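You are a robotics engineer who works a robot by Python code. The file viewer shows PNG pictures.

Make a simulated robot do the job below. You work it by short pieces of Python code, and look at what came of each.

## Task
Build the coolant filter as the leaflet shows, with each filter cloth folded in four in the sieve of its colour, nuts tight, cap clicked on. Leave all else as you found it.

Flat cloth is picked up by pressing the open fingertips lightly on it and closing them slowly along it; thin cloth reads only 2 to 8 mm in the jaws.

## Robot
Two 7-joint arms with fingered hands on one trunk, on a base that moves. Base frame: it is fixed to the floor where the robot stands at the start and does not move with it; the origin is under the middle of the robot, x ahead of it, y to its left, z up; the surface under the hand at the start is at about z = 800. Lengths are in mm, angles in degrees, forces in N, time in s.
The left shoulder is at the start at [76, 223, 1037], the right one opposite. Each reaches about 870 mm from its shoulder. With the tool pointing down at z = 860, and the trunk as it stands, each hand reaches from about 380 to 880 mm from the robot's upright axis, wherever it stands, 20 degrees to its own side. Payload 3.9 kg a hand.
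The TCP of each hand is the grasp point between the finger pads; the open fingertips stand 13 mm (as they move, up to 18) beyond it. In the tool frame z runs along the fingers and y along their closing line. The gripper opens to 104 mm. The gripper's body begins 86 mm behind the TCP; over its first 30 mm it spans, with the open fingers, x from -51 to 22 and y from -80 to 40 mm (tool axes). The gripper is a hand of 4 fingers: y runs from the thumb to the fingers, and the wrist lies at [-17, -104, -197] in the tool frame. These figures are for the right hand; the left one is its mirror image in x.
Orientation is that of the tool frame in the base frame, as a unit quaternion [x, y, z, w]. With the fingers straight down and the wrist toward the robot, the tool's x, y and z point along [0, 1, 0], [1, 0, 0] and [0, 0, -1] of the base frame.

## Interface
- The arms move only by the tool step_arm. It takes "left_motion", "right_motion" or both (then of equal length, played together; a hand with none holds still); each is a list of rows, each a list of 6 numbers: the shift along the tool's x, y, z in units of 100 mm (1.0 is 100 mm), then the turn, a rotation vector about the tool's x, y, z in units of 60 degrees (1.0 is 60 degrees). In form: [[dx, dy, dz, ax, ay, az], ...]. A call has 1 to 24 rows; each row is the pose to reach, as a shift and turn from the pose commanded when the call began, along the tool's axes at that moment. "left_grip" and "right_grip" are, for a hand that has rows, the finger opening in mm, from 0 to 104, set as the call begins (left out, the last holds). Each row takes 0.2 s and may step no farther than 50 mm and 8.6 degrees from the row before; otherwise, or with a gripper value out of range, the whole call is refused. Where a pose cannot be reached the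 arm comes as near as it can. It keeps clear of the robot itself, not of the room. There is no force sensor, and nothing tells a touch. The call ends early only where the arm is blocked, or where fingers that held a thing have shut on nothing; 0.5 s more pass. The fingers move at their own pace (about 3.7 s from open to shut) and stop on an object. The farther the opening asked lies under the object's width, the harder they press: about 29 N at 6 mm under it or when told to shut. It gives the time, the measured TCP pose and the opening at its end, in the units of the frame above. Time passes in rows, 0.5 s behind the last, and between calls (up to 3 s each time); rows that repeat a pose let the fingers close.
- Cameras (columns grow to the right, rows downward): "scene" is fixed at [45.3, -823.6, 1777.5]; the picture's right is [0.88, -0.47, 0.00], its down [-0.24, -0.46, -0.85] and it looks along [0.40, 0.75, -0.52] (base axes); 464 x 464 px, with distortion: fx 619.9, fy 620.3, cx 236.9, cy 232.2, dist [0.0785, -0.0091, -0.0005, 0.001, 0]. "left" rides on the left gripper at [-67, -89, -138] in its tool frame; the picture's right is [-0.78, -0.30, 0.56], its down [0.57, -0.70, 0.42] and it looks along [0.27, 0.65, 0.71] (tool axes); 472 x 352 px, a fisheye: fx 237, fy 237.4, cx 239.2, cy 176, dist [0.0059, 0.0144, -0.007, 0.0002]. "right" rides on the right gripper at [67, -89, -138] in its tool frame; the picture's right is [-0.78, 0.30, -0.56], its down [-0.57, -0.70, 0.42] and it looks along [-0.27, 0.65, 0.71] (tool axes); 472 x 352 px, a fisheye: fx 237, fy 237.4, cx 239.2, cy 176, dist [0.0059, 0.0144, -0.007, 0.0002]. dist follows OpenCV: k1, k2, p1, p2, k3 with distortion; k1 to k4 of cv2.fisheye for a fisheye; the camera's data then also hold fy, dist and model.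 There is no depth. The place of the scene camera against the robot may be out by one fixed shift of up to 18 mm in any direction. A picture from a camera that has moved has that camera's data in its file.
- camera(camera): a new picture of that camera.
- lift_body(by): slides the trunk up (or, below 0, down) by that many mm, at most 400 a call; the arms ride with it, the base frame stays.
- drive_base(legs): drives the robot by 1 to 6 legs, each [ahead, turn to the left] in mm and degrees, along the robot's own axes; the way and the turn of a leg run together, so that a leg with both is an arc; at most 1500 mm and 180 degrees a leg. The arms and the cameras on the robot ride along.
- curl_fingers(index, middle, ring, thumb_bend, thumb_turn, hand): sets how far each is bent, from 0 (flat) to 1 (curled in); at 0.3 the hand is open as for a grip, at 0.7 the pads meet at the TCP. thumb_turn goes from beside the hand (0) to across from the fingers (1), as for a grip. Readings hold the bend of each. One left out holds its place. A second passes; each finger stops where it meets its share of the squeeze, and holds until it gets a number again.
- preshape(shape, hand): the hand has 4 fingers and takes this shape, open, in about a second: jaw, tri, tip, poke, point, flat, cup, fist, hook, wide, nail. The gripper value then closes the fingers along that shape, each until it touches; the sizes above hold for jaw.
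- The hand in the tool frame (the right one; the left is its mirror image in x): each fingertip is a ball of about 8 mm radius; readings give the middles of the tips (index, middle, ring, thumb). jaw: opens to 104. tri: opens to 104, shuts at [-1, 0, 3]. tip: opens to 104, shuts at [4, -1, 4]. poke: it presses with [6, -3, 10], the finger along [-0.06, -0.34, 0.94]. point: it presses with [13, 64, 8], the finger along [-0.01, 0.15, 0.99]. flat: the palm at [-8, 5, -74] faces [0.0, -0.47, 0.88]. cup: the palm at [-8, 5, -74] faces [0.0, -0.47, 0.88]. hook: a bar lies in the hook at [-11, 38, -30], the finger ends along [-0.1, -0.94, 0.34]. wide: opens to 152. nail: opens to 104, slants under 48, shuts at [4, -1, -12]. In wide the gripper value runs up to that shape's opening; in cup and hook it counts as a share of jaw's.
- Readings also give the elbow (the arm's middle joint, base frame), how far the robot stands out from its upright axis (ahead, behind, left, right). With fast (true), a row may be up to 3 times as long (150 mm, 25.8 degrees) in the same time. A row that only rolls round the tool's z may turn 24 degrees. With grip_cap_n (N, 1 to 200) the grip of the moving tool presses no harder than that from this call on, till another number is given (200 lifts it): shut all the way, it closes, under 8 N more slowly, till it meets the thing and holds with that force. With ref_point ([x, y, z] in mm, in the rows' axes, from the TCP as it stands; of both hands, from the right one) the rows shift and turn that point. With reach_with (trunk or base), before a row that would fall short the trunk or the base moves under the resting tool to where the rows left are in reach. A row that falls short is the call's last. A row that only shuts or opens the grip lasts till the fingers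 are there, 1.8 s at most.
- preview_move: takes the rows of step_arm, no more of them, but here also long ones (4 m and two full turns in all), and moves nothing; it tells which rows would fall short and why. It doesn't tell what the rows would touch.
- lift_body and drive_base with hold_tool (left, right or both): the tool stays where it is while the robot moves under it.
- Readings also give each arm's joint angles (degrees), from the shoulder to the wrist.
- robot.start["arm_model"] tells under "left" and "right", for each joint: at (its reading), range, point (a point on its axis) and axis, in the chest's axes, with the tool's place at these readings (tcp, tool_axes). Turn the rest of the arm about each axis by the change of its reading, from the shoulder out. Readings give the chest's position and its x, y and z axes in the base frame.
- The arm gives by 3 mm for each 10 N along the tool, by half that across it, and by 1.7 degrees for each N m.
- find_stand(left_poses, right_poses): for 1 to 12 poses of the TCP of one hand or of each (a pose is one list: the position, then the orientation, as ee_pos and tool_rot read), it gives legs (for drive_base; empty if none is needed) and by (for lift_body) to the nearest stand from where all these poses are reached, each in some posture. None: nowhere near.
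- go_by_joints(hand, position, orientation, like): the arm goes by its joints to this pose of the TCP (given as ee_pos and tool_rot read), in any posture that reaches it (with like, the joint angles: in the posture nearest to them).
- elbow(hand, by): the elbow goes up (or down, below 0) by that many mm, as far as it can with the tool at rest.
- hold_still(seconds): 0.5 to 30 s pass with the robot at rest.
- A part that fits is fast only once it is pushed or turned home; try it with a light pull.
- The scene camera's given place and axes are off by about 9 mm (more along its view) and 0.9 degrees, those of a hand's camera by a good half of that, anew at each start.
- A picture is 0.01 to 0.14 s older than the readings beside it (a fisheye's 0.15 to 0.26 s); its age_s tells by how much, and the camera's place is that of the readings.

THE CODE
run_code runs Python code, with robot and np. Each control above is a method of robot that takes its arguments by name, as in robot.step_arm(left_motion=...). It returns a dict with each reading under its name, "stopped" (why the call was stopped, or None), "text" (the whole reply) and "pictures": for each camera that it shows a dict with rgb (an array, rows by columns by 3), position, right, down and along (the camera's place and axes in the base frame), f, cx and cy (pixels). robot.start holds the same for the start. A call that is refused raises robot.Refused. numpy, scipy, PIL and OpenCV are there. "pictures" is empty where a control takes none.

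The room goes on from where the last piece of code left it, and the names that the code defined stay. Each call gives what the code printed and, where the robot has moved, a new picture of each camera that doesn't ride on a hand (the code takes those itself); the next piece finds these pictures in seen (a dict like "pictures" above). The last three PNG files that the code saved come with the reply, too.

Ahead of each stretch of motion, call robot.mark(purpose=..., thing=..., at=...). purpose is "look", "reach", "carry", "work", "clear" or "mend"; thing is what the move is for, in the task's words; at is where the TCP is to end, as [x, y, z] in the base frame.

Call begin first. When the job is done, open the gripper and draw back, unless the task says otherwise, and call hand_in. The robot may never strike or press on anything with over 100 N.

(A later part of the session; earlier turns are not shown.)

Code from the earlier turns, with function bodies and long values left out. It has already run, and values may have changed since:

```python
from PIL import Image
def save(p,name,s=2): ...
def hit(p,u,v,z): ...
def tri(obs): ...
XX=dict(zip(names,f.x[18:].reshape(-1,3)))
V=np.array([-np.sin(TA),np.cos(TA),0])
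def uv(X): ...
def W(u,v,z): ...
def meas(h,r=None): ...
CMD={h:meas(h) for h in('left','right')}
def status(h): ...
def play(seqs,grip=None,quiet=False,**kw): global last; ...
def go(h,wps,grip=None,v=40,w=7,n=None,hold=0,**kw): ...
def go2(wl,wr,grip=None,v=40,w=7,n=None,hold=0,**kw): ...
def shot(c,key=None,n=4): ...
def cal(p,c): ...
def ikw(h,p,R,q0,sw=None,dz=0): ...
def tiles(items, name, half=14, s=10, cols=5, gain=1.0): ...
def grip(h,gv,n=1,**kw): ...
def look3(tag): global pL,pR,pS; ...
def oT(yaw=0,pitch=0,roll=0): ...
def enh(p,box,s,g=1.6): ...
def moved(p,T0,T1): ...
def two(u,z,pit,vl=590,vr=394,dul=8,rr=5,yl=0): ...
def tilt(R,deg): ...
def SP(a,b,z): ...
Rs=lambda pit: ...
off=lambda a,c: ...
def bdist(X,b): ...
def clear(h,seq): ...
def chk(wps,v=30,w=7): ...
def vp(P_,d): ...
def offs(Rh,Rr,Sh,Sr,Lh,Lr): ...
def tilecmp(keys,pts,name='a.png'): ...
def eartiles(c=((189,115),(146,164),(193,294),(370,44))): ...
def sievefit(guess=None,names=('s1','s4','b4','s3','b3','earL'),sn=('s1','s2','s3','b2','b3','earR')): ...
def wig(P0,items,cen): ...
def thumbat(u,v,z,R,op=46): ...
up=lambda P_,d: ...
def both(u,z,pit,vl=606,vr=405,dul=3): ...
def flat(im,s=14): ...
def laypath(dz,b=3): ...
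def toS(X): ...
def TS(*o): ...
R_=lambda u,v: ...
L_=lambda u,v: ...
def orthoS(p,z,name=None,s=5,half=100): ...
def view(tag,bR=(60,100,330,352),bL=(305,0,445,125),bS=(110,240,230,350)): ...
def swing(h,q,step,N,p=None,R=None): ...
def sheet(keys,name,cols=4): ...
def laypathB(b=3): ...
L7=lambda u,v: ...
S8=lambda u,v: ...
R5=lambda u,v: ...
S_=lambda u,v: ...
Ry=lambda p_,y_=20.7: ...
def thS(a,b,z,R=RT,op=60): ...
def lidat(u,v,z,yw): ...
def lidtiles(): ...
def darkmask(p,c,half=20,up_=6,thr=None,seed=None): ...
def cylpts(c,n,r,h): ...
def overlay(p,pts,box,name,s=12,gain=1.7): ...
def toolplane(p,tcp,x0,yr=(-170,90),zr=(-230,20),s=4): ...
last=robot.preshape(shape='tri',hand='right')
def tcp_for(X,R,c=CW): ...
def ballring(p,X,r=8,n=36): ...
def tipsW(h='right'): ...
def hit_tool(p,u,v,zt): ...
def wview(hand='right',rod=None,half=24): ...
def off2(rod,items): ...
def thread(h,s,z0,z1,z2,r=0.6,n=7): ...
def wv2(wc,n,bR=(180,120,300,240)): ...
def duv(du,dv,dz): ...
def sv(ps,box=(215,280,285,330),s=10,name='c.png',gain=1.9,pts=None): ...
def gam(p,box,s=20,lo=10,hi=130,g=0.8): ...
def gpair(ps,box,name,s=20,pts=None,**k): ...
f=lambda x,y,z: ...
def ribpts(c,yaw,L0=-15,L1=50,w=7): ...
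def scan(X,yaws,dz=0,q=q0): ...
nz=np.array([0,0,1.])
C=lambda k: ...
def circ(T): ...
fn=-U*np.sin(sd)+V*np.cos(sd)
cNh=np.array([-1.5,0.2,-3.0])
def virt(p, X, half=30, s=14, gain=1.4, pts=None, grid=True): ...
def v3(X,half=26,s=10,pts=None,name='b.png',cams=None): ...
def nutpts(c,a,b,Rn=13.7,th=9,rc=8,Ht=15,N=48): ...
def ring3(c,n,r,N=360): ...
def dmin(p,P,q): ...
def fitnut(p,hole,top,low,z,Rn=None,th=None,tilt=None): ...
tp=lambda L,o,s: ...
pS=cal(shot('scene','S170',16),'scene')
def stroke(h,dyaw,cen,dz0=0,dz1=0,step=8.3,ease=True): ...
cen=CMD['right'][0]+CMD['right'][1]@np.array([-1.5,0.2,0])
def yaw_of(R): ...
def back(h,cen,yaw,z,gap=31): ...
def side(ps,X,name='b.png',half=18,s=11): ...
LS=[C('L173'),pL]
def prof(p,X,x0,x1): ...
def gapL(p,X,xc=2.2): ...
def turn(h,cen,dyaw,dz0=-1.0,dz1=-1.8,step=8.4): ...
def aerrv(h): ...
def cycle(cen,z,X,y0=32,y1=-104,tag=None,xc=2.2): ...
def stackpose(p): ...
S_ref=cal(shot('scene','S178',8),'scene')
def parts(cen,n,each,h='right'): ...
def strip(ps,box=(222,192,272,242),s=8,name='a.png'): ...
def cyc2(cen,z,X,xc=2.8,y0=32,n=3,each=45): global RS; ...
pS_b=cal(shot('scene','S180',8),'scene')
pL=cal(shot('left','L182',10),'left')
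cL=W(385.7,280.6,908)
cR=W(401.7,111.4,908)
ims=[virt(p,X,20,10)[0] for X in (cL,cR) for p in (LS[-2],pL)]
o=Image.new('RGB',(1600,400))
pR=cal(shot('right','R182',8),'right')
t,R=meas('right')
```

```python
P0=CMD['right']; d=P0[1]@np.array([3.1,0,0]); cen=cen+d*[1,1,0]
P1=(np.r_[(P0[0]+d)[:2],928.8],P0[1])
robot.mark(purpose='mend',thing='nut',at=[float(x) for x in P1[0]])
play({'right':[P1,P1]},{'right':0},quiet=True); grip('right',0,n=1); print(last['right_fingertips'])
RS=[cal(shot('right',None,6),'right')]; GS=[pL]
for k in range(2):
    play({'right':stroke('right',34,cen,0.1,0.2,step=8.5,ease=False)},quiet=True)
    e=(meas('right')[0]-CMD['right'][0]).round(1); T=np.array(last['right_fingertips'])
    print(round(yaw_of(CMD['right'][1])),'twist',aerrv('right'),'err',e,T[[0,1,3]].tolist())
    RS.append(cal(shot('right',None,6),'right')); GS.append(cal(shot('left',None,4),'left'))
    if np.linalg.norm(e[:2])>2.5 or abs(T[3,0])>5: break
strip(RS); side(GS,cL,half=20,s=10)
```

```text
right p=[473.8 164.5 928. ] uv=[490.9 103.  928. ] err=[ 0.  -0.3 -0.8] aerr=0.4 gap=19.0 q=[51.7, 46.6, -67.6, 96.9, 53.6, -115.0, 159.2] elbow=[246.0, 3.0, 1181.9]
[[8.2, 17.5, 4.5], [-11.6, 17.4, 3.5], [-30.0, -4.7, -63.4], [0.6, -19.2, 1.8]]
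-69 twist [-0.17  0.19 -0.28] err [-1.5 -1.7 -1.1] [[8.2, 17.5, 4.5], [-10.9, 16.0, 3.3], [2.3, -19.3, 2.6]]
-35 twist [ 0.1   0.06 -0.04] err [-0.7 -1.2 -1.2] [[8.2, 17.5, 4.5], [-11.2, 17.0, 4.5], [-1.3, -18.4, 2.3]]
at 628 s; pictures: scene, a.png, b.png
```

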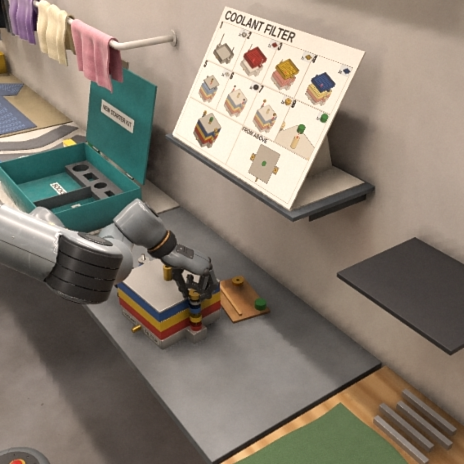

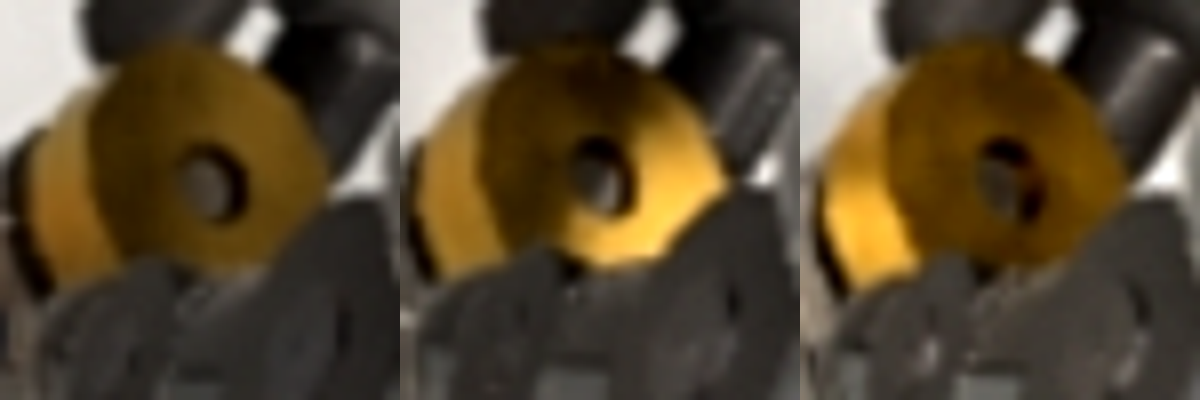

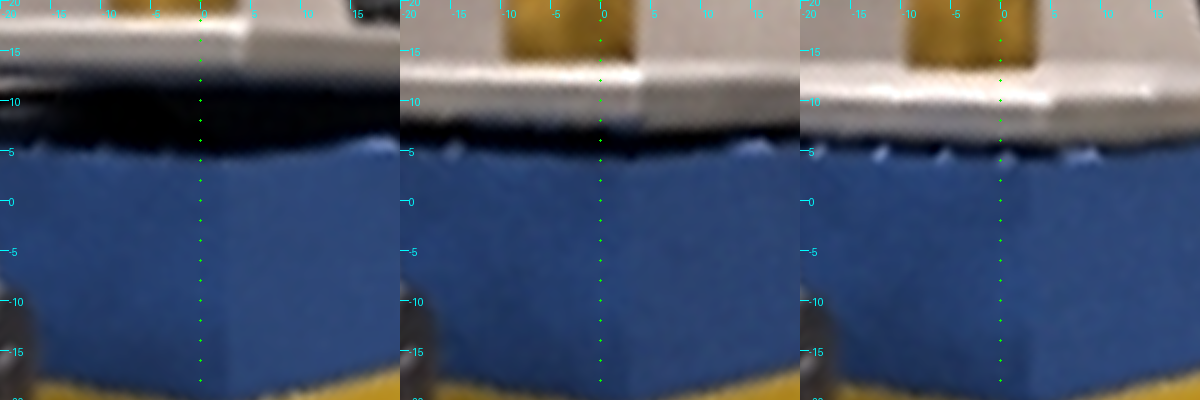

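```python
P0=CMD['right']; cenR=cen.copy()
robot.mark(purpose='clear',thing='nut',at=[float(x) for x in P0[0]+[0,0,22]])
play({'right':[P0]},{'right':35},quiet=True)
RN=oT(20,0); cN=np.array([-1.2,0.3,3.5])
N1=W(678.3,206,818.3)
G=tcp_for(N1+[0.6,1.2,0.3],RN,cN)
wps=[up(P0,20),(W(540,125,950),oT(-15)),(W(610,172,934),oT(8)),(W(668,201,905),oT(19)),up(G,32)]
chk({'right':wps},v=26)
robot.mark(purpose='reach',thing='nut',at=[float(x) for x in G[0]])
go('right',wps,v=26)
look3('183')
T=tipsW(); print([uv(t) for t in T]); print(last['right_fingertips'])
overlay(pR,np.r_[cylpts(W(678.3,206,817.7),nz,14,11)],(170,150,300,280),'a.png',s=7,gain=1.9)
Image.fromarray(enh(pL,(140,20,330,230),4)).save('b.png')
```

```text
right close: {}
13 rows; every row is in reach
right fingertips at the last pose, as now bent (base frame): [[664.0, 311.0, 849.0], [673.0, 293.0, 850.0], [653.0, 262.0, 908.0], [623.0, 280.0, 852.0]]
right p=[646.  291.9 853.5] uv=[677.9 207.5 853.5] err=[-0.4 -0.7 -0.6] aerr=0.2 gap=36.4 q=[64.8, 34.9, -90.3, 59.6, 61.9, -26.2, 36.7] elbow=[282.9, 73.8, 1201.0]
[array([698. , 224.2, 849.1]), array([705.4, 205.8, 850. ]), array([681.3, 177.4, 908.3]), array([653.1, 198.4, 852.2])]
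[[8.8, 24.7, 4.4], [-11.0, 25.3, 3.5], [-29.6, -7.1, -54.7], [0.0, -26.3, 1.3]]
at 633 s; pictures: scene, a.png, b.png
```

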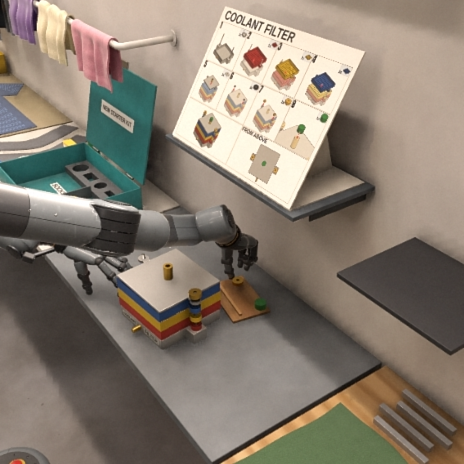

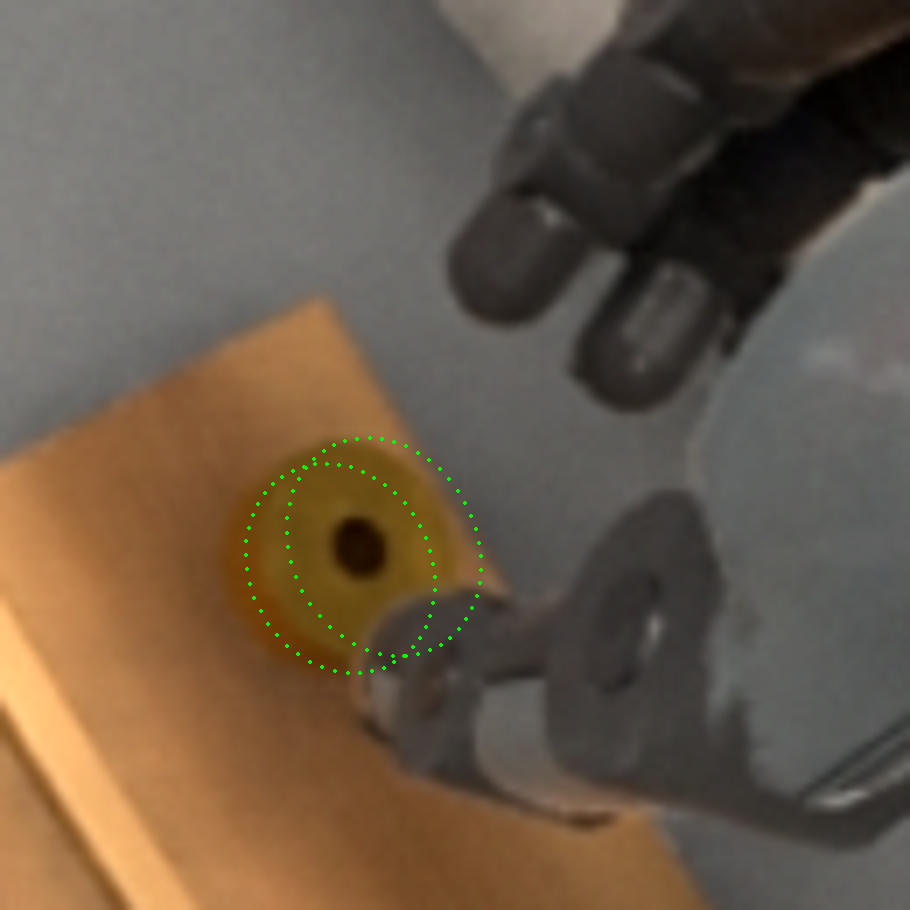

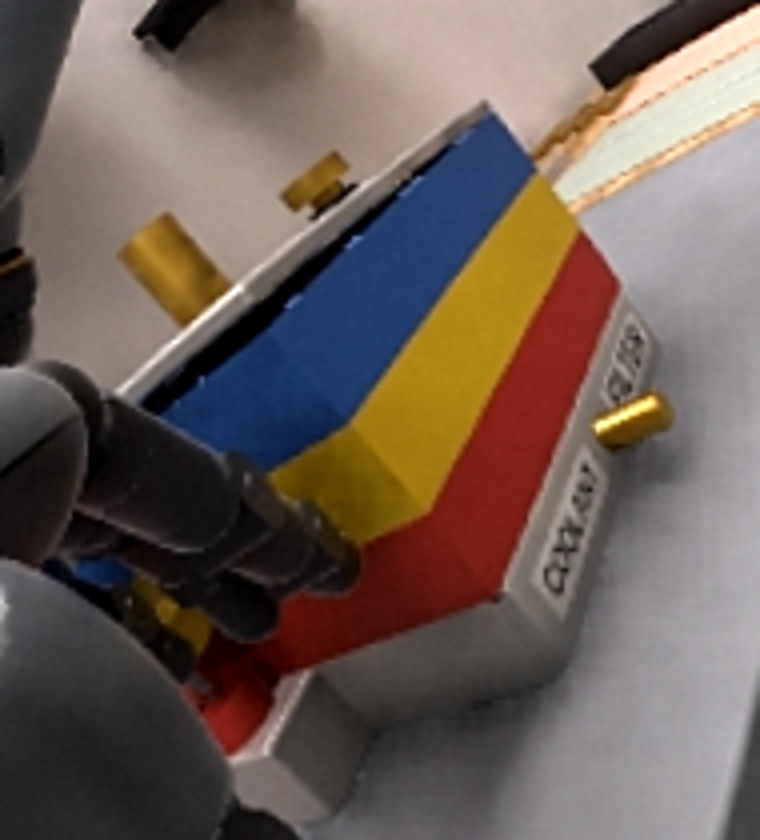

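```python
a=(pR,170+360/7-.5,150+548/7-.5)
X,res=tri([a,(pS,237.4,279.5)]); print(uv(X),res)
for z_ in (821,823): print(uv(hit(*a,z_)))
Xn=hit(*a,822.8)
t,R=meas('right'); err=t-CMD['right'][0]
G=tcp_for(np.r_[Xn[:2],818.3]-err*[1,1,0.5],RN,cN); print(uv(G[0]))
robot.mark(purpose='reach',thing='nut',at=[float(x) for x in G[0]])
go('right',[up(G,16),G],v=9)
T=tipsW(); print([uv(t) for t in T]); print(last['right_fingertips'])
look3('184')
overlay(pR,np.r_[cylpts(np.r_[Xn[:2],817.3],nz,14,11)],(190,160,300,270),'a.png',s=8,gain=1.9)
print(hit_tool(pR,247.5,215.5,-1.5))
```

```text
[677.8 207.6 821. ] [1.1 1.1]
[676.4 207.8 821. ]
[675.1 208.2 823. ]
[675.  209.8 822.1]
right p=[641.8 292.3 821.5] uv=[673.7 208.4 821.5] err=[-1.1 -1.6 -0.6] aerr=0.4 gap=36.4 q=[62.2, 30.9, -90.6, 53.8, 61.5, -23.4, 35.4] elbow=[278.1, 88.1, 1182.0]
[array([693.9, 225.1, 817.1]), array([701.3, 206.7, 818.1]), array([677. , 178.4, 876.4]), array([649. , 199.4, 820.2])]
[[8.8, 24.7, 4.4], [-11.0, 25.3, 3.5], [-29.6, -7.1, -54.7], [0.0, -26.3, 1.3]]
[-2.09874296  1.62797089 -1.5       ]
at 634 s; pictures: scene, a.png
```

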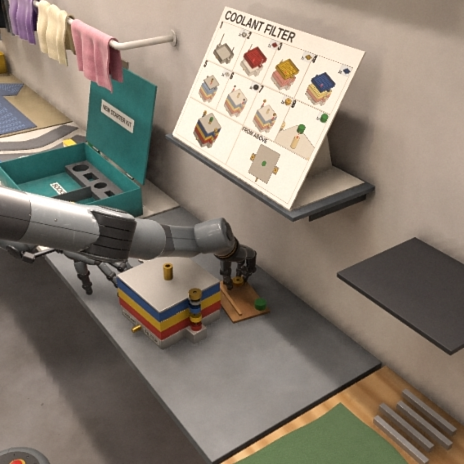

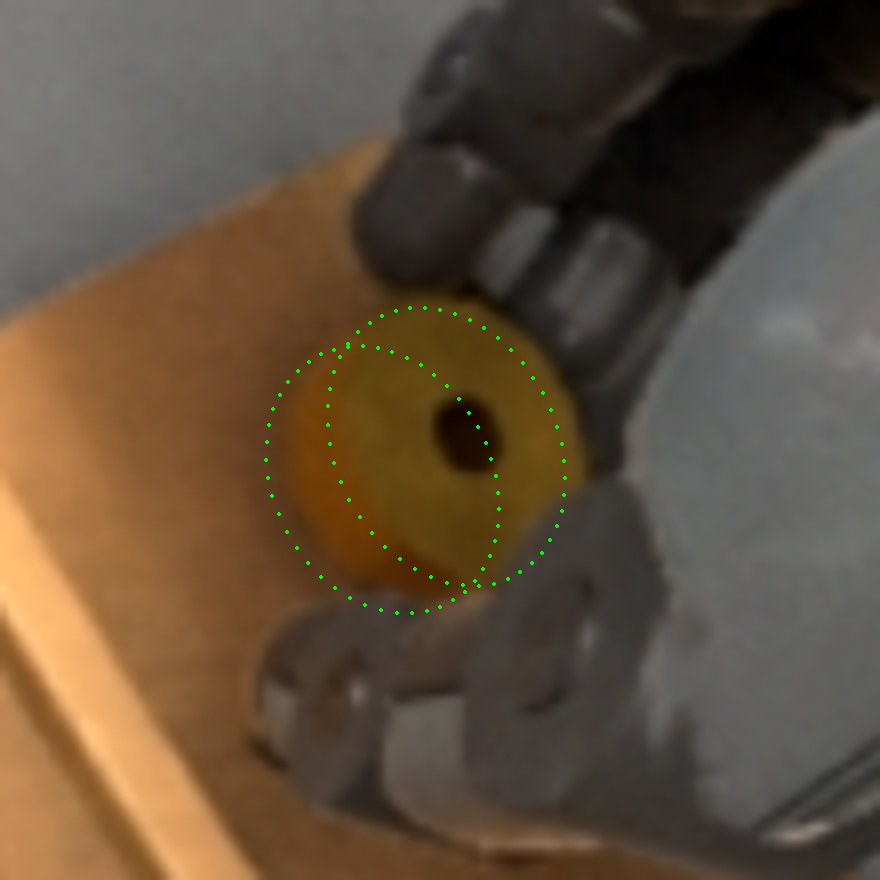

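```python
P0=CMD['right']; P1=(P0[0]+P0[1]@np.array([0,1.0,0]),P0[1])
play({'right':[P1,P1,P1,P1]},{'right':0},grip_cap_n=16)
print(last['right_fingertips'])
pR=cal(shot('right','R185'),'right'); strip([C('R168'),pR],s=12)
rL=np.array(XX['rLt'])+duv(3.0,-0.5,0); print(uv(rL))
RP=oT(20,0)
H=tcp_for(rL+[0.3,0.8,16+10],RP,cNh); print(uv(H[0]))
P0=CMD['right']
wr=[up(P0,14),(W(668,218,880),oT(20)),(W(628,250,928),oT(20)),(W(560,290,946),oT(20)),(W(505,304,954),oT(20)),H]
chk({'right':wr},v=24)
```

```text
right p=[643.4 292.7 821.3] uv=[675.4 208.6 821.3] err=[-0.4 -1.7 -0.8] aerr=0.4 gap=23.1 q=[62.3, 30.4, -90.6, 53.0, 62.2, -23.3, 34.8] elbow=[278.2, 90.9, 1181.0]
[[8.5, 17.4, 4.2], [-10.8, 18.1, 3.5], [-30.0, -6.5, -56.6], [-0.3, -19.6, 2.3]]
[471.7 304.6 928.9]
[471.4 306.7 951.9]
right close: {}
14 rows; every row is in reach
right fingertips at the last pose, as now bent (base frame): [[440.0, 378.0, 947.0], [449.0, 362.0, 947.0], [436.0, 334.0, 1008.0], [410.0, 354.0, 949.0]]
at 635 s; pictures: scene, a.png
```

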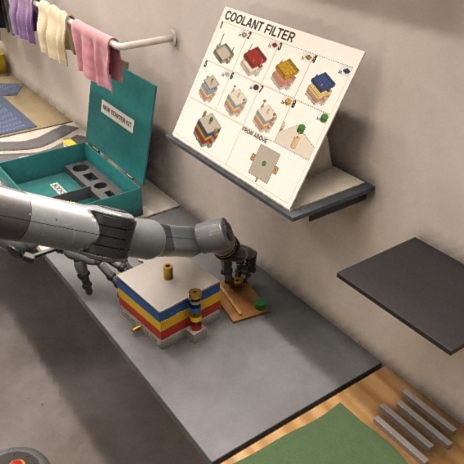

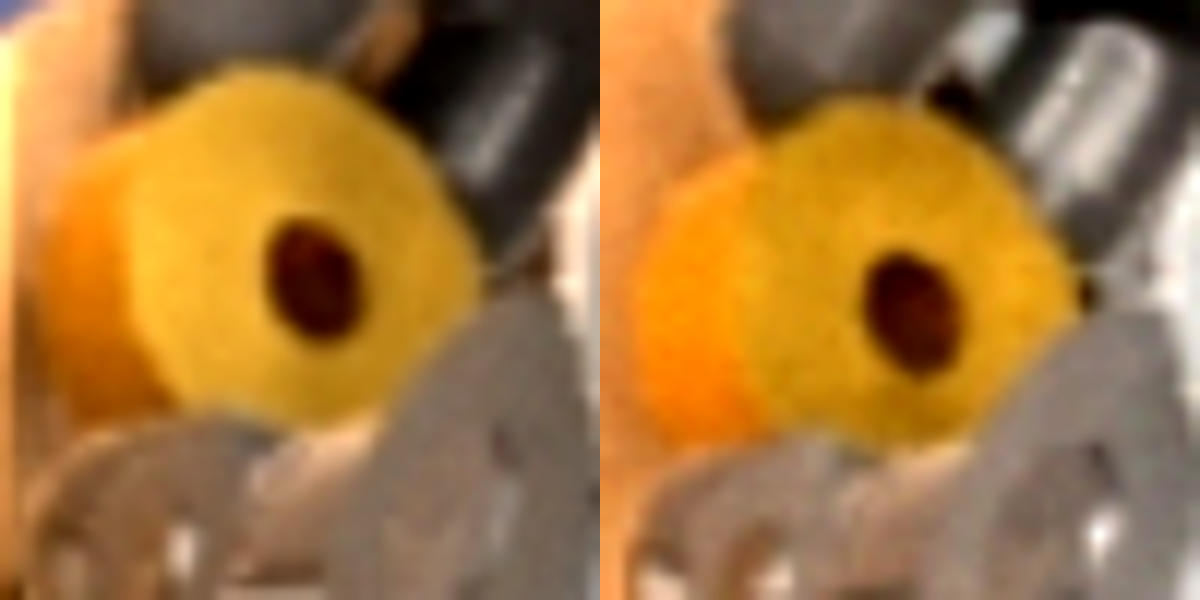

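```python
robot.mark(purpose='carry',thing='nut',at=[float(x) for x in H[0]])
go('right',wr,v=24,hold=1)
print(last['right_fingertips']); print([l for l in last['text'].split('\n') if 'allow' in l])
look3('186'); pS=cal(shot('scene','S186',16),'scene')
v3(rL+[0,0,8],half=30,s=9)
save(pL,'a.png',2); save(pR,'c.png',2)
```

```text
right p=[427.9 362.7 951.5] uv=[470.5 305.4 951.5] err=[-0.8 -1.4 -0.4] aerr=0.3 gap=21.1 q=[60.7, 56.3, -86.7, 120.6, 27.2, -57.2, 76.5] elbow=[246.8, -25.1, 1232.9]
[[8.5, 17.4, 4.2], [-10.8, 18.1, 3.5], [-30.2, -4.1, -65.1], [-0.3, -19.6, 2.3]]
["right joints allow a turn about the tool's z of: [110.0, -40.0]"]
R right= [-0.157 -0.988] elev 52.0
L right= [-0.309 -0.951] elev -2.7
S right= [ 0.955 -0.297] elev 33.3
at 638 s; pictures: scene, b.png, a.png, c.png
```

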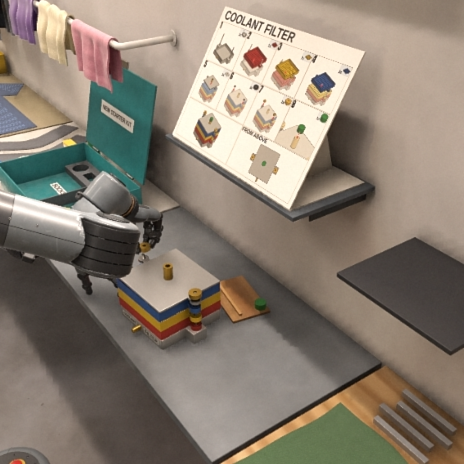

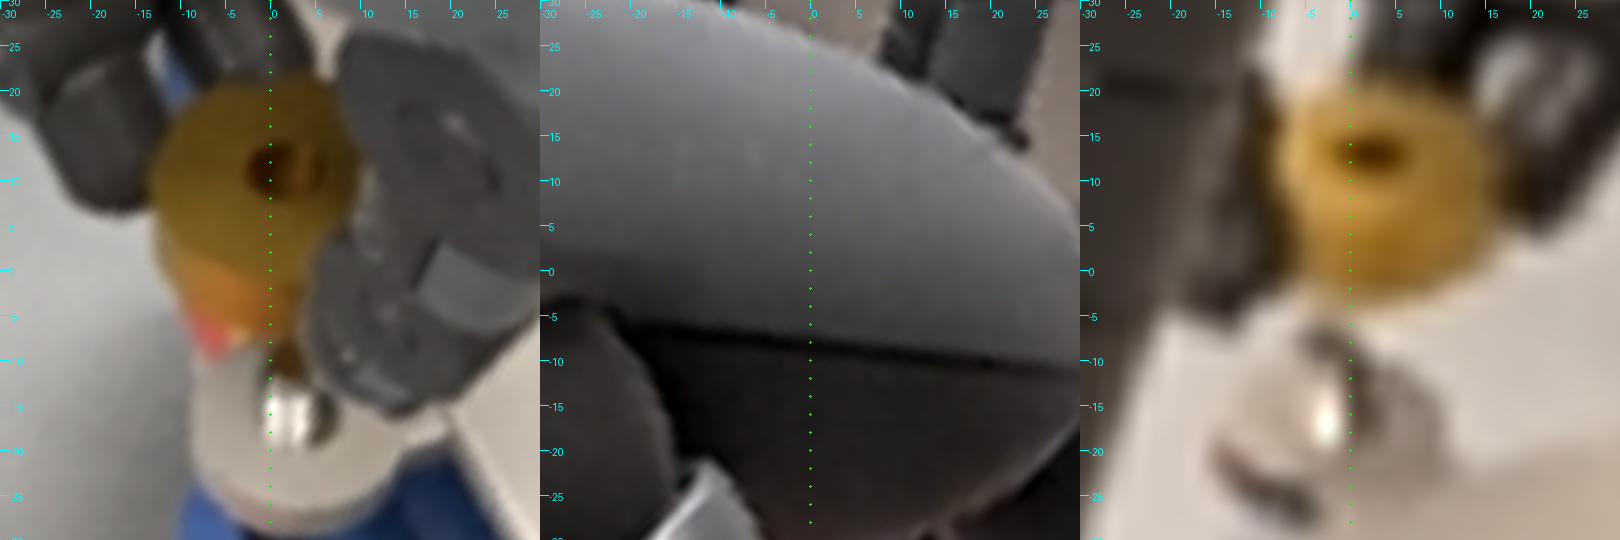

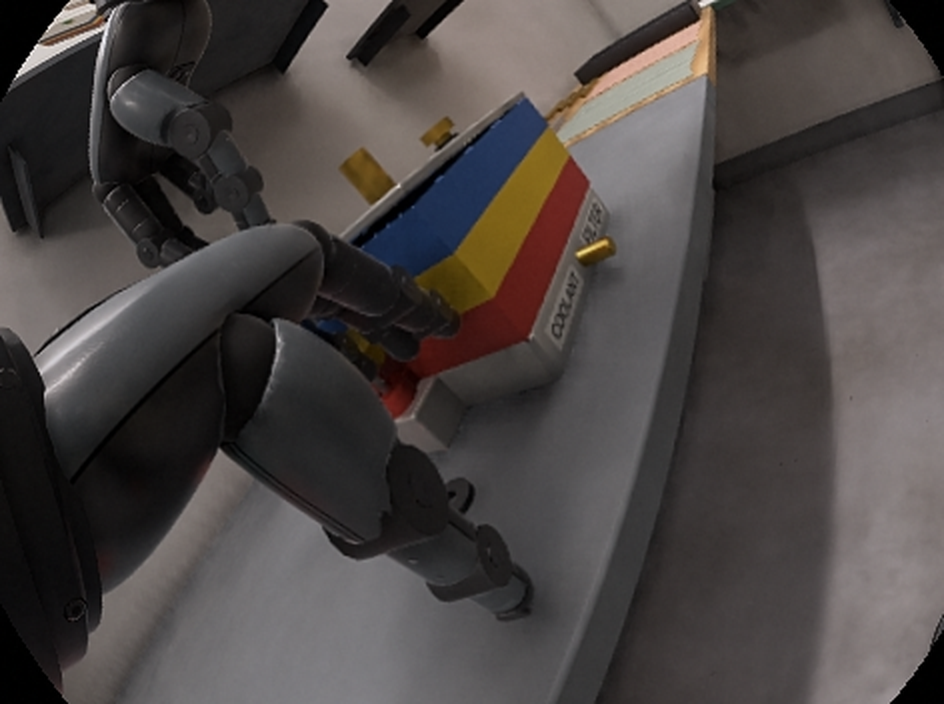

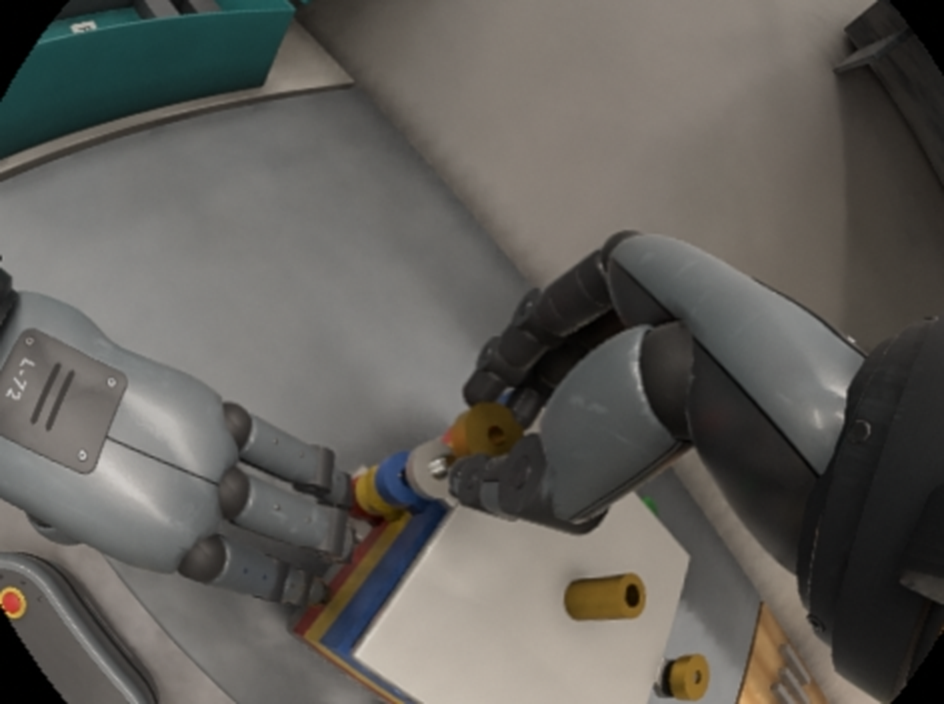

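```python
pL=cal(shot('left','L187',8),'left')
ims=[Image.fromarray(enh(C(k),(195,205,285,295),4)) for k in ('L179','L180','L181','L187')]
o=Image.new('RGB',(1440,360))
for k,im in enumerate(ims): o.paste(im,(k*360,0))
o.save('a.png')
Image.fromarray(enh(pL,(205,222,255,272),16)).save('b.png')
print(uv(hit(pL,230,247,803)))
ims=[Image.fromarray(enh(C(k),(70,235,170,315),6)) for k in ('S178','S180','S183','S186')]
o=Image.new('RGB',(1200,960))
for k,im in enumerate(ims): o.paste(im,((k%2)*600,(k//2)*480))
o.save('c.png')
```

```text
[420.5 339.3 803. ]
at 638 s; pictures: a.png, b.png, c.png
```

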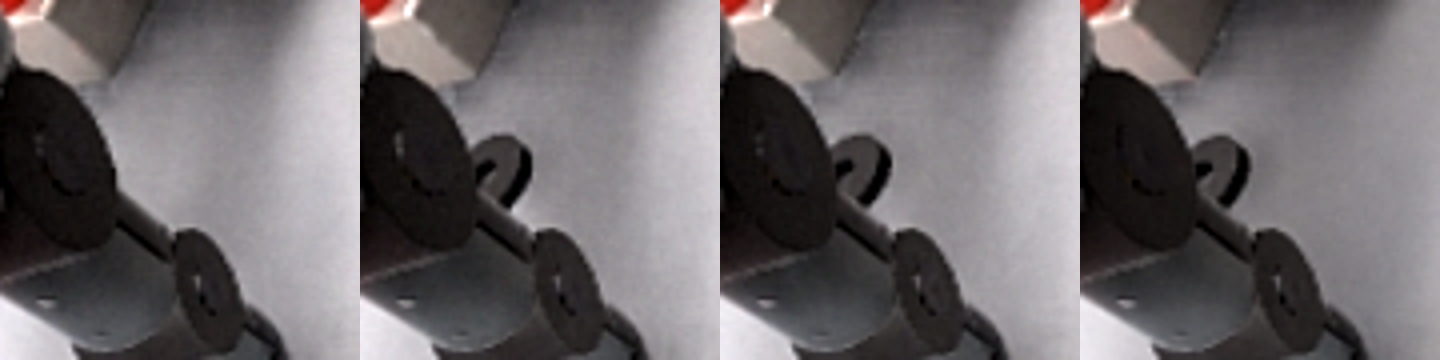

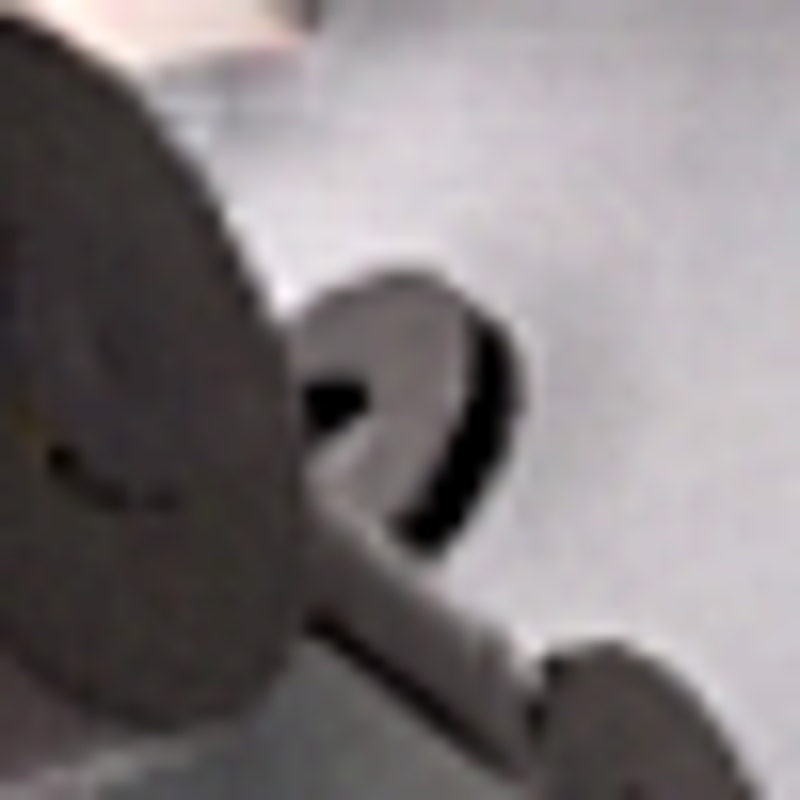

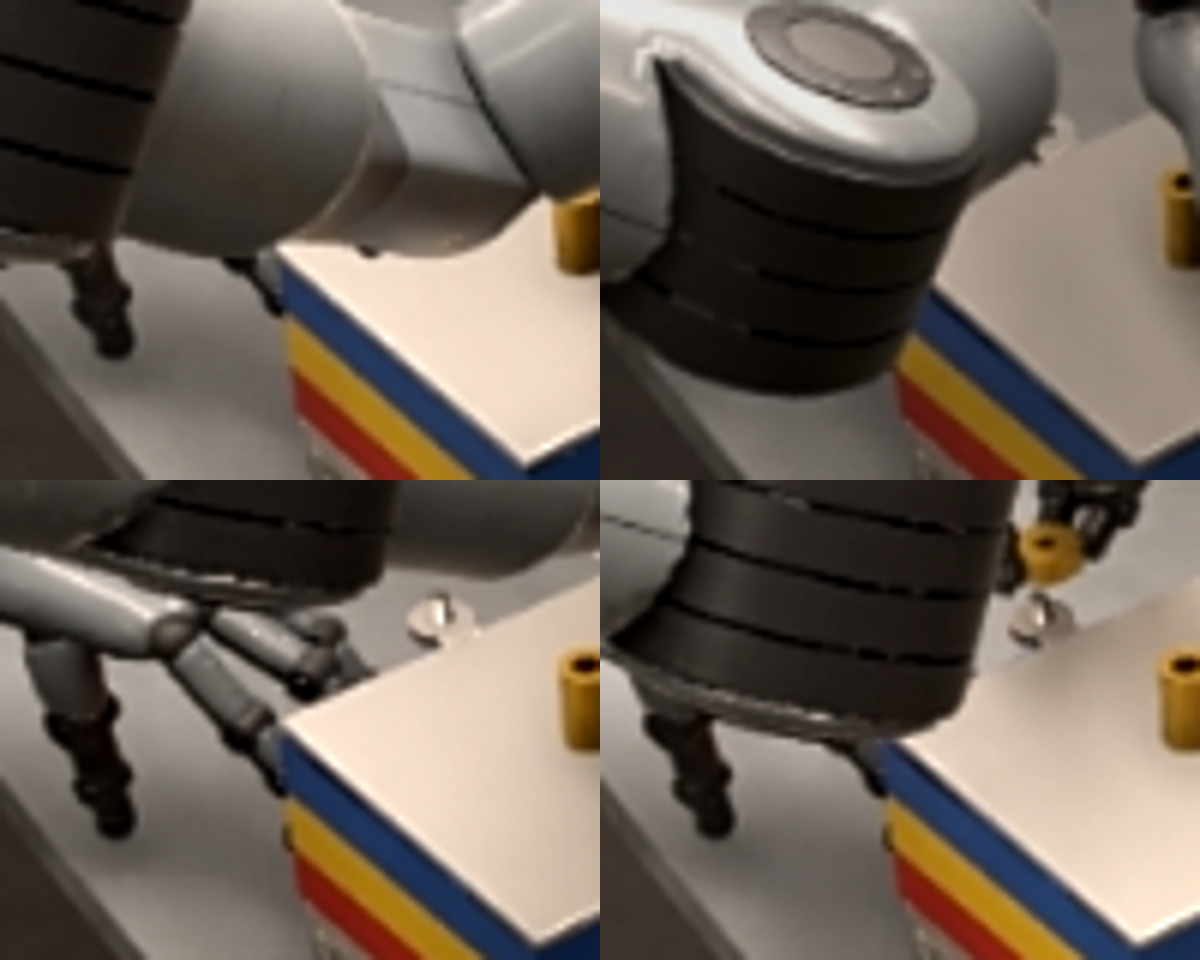

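```python
Wt=hit(pL,205+325/16-.5,222+435/16-.5,805); print('washer',uv(Wt),uv(hit(pL,205+325/16-.5,222+435/16-.5,807)))
robot.mark(purpose='mend',thing='black washer',at=[float(x) for x in Wt])
last=robot.preshape(shape='nail',hand='left'); print(last['left_fingertips'],last['left_finger_gap'],last['stopped'])
print(status('left')); print(status('right'))
RL=oT(12,0); L0=CMD['left']; P0=CMD['right']
Hh=(np.r_[Wt[:2],842]-RL@np.array([-5,0,0.]),RL)
wl=[(L0[0]+fn*22+[0,0,14],oT(-48,21)),(W(400,366,866),oT(-22,9)),(Hh[0]+V*5+[0,0,10],oT(4,1)),Hh]
wr=[(W(478,285,968),oT(20)),(W(490,225,982),oT(20)),(W(498,170,984),oT(20)),(W(500,150,984),oT(20))]
chk({'left':wl,'right':wr},v=26)
q,e,el=ikw('left',*Hh,np.array(last['left_joint angles'])); print(q.round(),e,uv(el))
```

```text
washer [423.8 342.7 805. ] [420.8 343.8 807. ]
[[-12.0, 56.2, 4.0], [10.7, -2.9, -44.7], [29.5, -7.9, -49.7], [-0.2, -60.3, 0.4]] 102.0 None
left p=[335.5 385.4 843.1] uv=[381.8 339.6 843.1] err=[0.8 0.  0.3] aerr=0.3 gap=102.0 q=[3.7, 40.7, -56.8, 111.6, 8.3, -17.6, 18.4] elbow=[-30.1, 749.0, 1054.0]
right p=[428.3 362.7 951.7] uv=[470.9 305.3 951.7] err=[-0.4 -1.4 -0.2] aerr=0.3 gap=21.1 q=[60.8, 56.3, -86.7, 120.5, 27.4, -57.2, 76.4] elbow=[247.9, -25.2, 1232.9]
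left close: {('knuckle', 'rodL'): 16}
right close: {}
12 rows; every row is in reach
left fingertips at the last pose, as now bent (base frame): [[433.0, 406.0, 838.0], [369.0, 408.0, 887.0], [359.0, 425.0, 893.0], [319.0, 378.0, 842.0]]
right fingertips at the last pose, as now bent (base frame): [[488.0, 226.0, 980.0], [497.0, 210.0, 980.0], [486.0, 183.0, 1049.0], [458.0, 202.0, 982.0]]
[  4.   5. -50.  97. -27. -80.  66.] 0.0007006904523820059 [  68.8  578.9 1000.3]
at 639 s; pictures: scene
```

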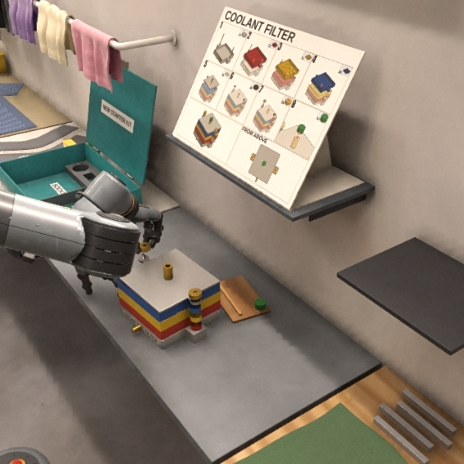

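```python
robot.mark(purpose='mend',thing='black washer',at=[float(x) for x in Hh[0]])
go2(wl,wr,grip={'left':34},v=26,hold=1)
print(last['left_fingertips'],last['right_fingertips'])
look3('188')
save(pL,'a.png',2); save(pR,'b.png',2)
TL=tipsW('left'); print([uv(t) for t in TL])
```

```text
left p=[375.6 398.5 843. ] uv=[423.2 347.5 843. ] err=[0.4 0.  1. ] aerr=0.3 gap=33.3 q=[7.9, 8.5, -52.8, 97.5, -23.5, -82.0, 70.1] elbow=[9.9, 601.1, 1004.0]
right p=[476.5 211.1 983.7] uv=[499.5 148.8 983.7] err=[-0.4 -1.2 -0.3] aerr=0.2 gap=21.1 q=[61.3, 81.1, -85.5, 123.0, 41.6, -38.7, 59.3] elbow=[179.1, -102.8, 1301.8]
[[-9.6, 23.8, -10.4], [11.3, -2.9, -45.0], [29.7, -6.8, -53.5], [-0.4, -25.8, -13.1]] [[8.5, 17.4, 4.2], [-10.8, 18.1, 3.5], [-30.2, -4.1, -65.1], [0.8, -19.5, 2.2]]
[array([448.5, 343.1, 853.3]), array([418.1, 357.8, 888.1]), array([410.4, 374.9, 896.6]), array([398.1, 341.7, 856.1])]
at 642 s; pictures: scene, a.png, b.png
```

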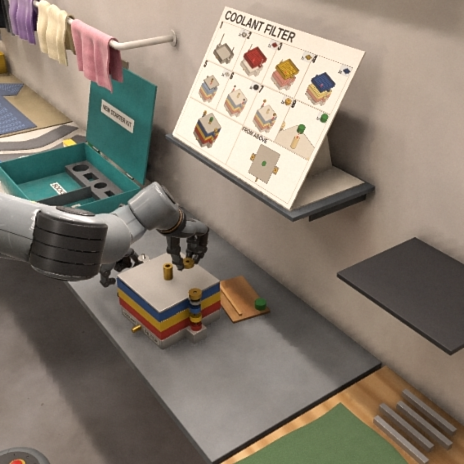

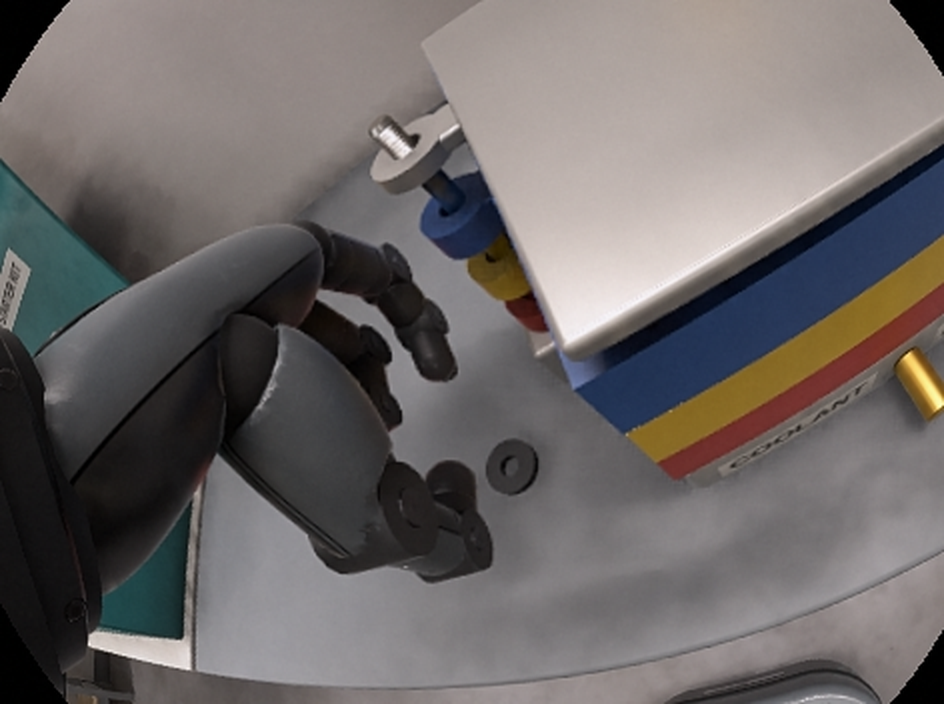

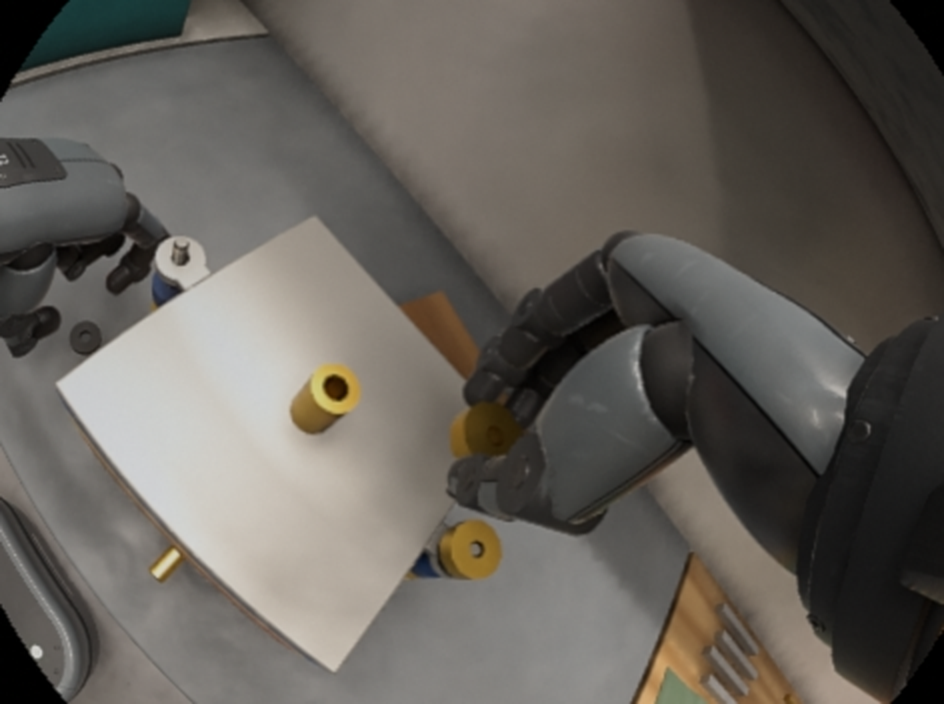

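```python
tiles([('L',pL,(255,233)),('R',pR,(42.5,168.5))],'a.png',half=18,s=18,cols=2,gain=1.5)
a=(pL,254.7,232.6); b=(C('L187'),205+325/16-.5,222+435/16-.5); c=(pR,42.3,168.2)
for o in ([a,b],[a,c],[a,b,c]):
    X,res=tri(o); print(uv(X),res)
for z_ in (803,805,807): print(uv(hit(*a,z_)))
print('lid corner',uv(hit(pL,284,174,915)),'cam',uv(pL['position']))
```

```text
[420.1 344.9 808.4] [1. 1.]
[420.4 344.9 809.6] [0.3 0.3]
[420.3 345.  808.4] [0.9 1.1 0.2]
[423.3 348.5 803. ]
[422.4 347.5 805. ]
[421.5 346.5 807. ]
lid corner [390.1 277.9 915. ] cam [350.3 261.  973.9]
at 642 s; pictures: a.png
```

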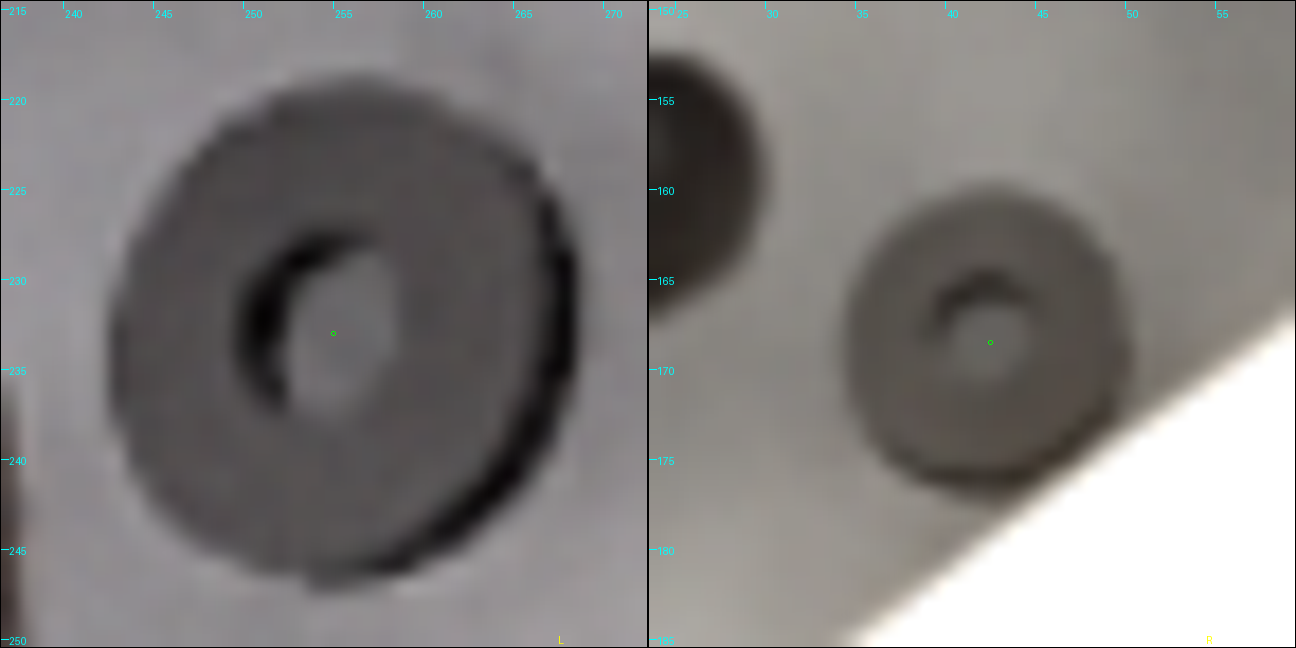

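```python
RL=oT(12,1.5); cM=np.array([-4.7,-1.0,0])
t,R=meas('left'); err=t-CMD['left'][0]
Wc=W(420.8,345.6,808)
GL=tcp_for(Wc-err*[1,1,0.5],RL,cM)
robot.mark(purpose='mend',thing='black washer',at=[float(x) for x in GL[0]])
go('left',[up(GL,16),GL],v=10)
TL=tipsW('left'); print([uv(t) for t in TL],last['left_fingertips'])
look3('189')
overlay(pL,np.r_[cylpts(W(420.8,345.6,806),nz,11.5,3.5),ballring(pL,TL[0],7.5),ballring(pL,TL[3],7.5)],(190,160,280,270),'a.png',s=9,gain=1.6)
Image.fromarray(enh(pR,(0,120,100,210),9)).save('b.png')
```

```text
left p=[372.8 400.9 807.6] uv=[420.7 350.3 807.6] err=[ 0.4 -0.1  0.1] aerr=0.3 gap=33.3 q=[8.9, 11.8, -56.6, 93.2, -23.7, -77.3, 77.0] elbow=[12.1, 617.1, 1005.8]
[array([445.8, 345.9, 818.6]), array([414.4, 360.5, 852.5]), array([406.5, 377.6, 860.9]), array([395.3, 344.4, 820.1])] [[-9.6, 23.8, -10.4], [11.3, -2.9, -45.0], [29.7, -6.8, -53.5], [-0.4, -25.8, -13.1]]
at 644 s; pictures: scene, a.png, b.png
```

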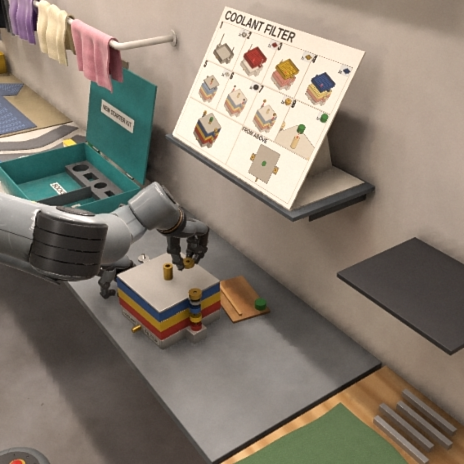

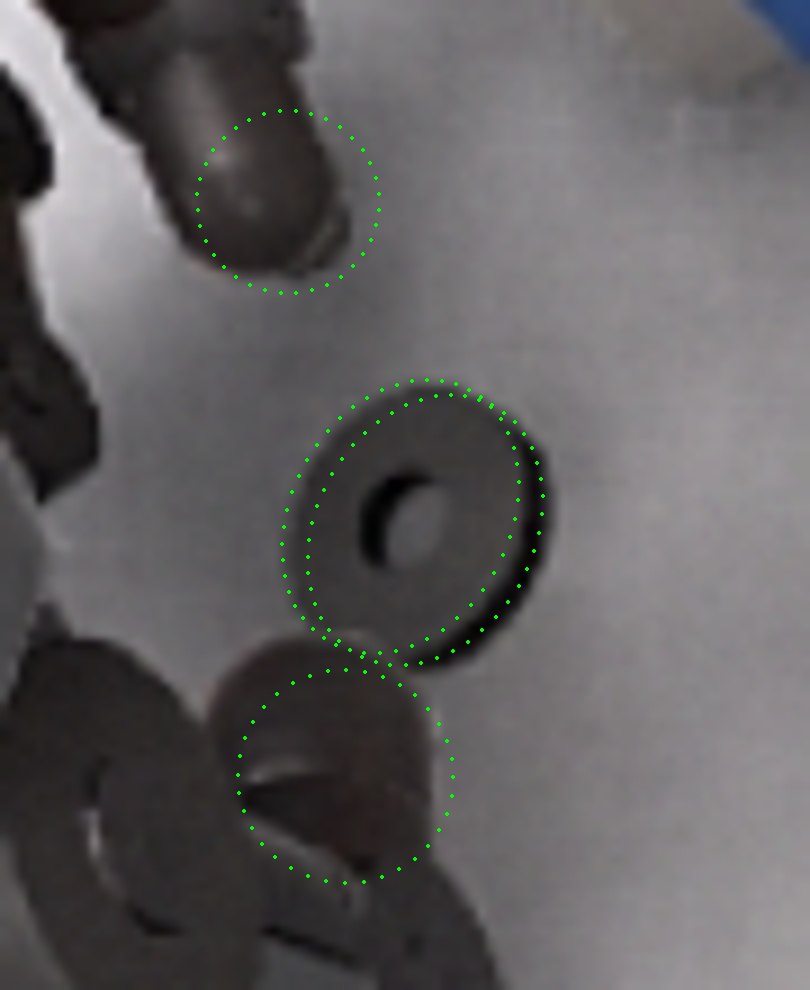

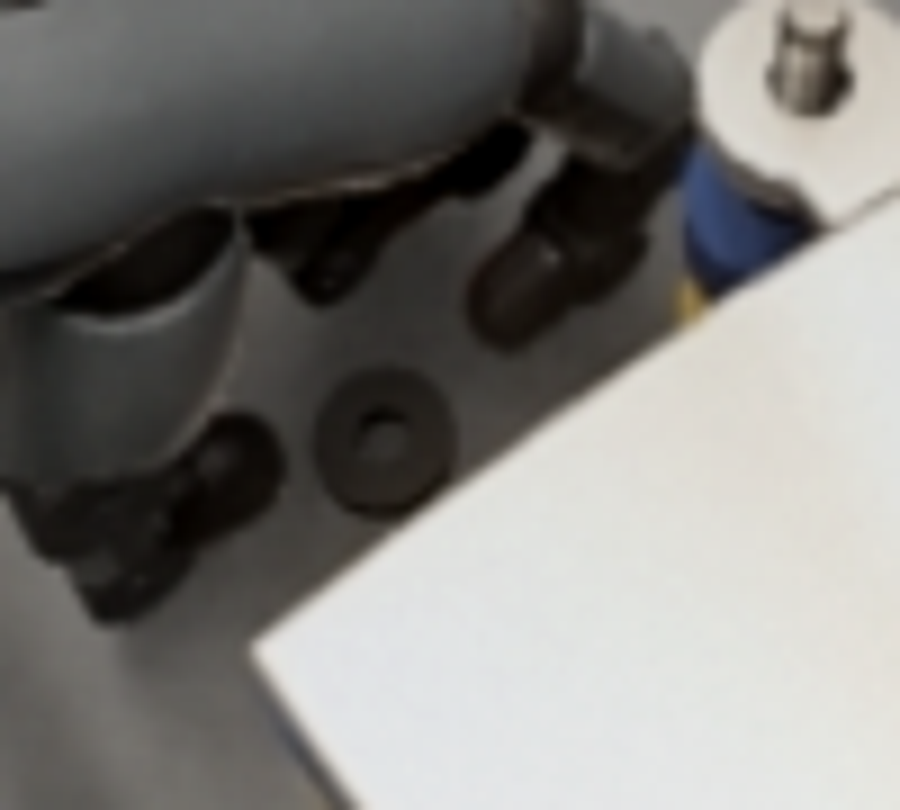

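```python
L0=CMD['left']
seq=[(L0[0]+duv(*d),L0[1]) for d in [(0,-1.5,-1.5),(0.2,-3,-4),(0.2,-3,-6.5),(0.2,-3,-8),(0.2,-3,-8.5)]]
play({'left':seq})
TL=tipsW('left'); print([uv(t) for t in TL],last['left_fingertips'])
look3('190')
Image.fromarray(enh(pL,(190,160,280,270),9)).save('a.png')
Image.fromarray(enh(pR,(0,120,100,210),9)).save('b.png')
```

```text
left p=[373.6 397.3 799.3] uv=[421.1 346.6 799.3] err=[ 0.6 -0.8  0.3] aerr=0.3 gap=33.3 q=[10.4, 12.5, -58.4, 91.5, -22.6, -76.7, 79.5] elbow=[19.0, 620.0, 1007.9]
[array([446.1, 342.2, 810.3]), array([414.8, 356.8, 844.2]), array([406.8, 373.9, 852.6]), array([395.6, 340.7, 811.8])] [[-9.6, 23.8, -10.4], [11.3, -2.9, -45.0], [29.7, -6.8, -53.5], [-0.4, -25.8, -13.1]]
at 645 s; pictures: scene, a.png, b.png
```

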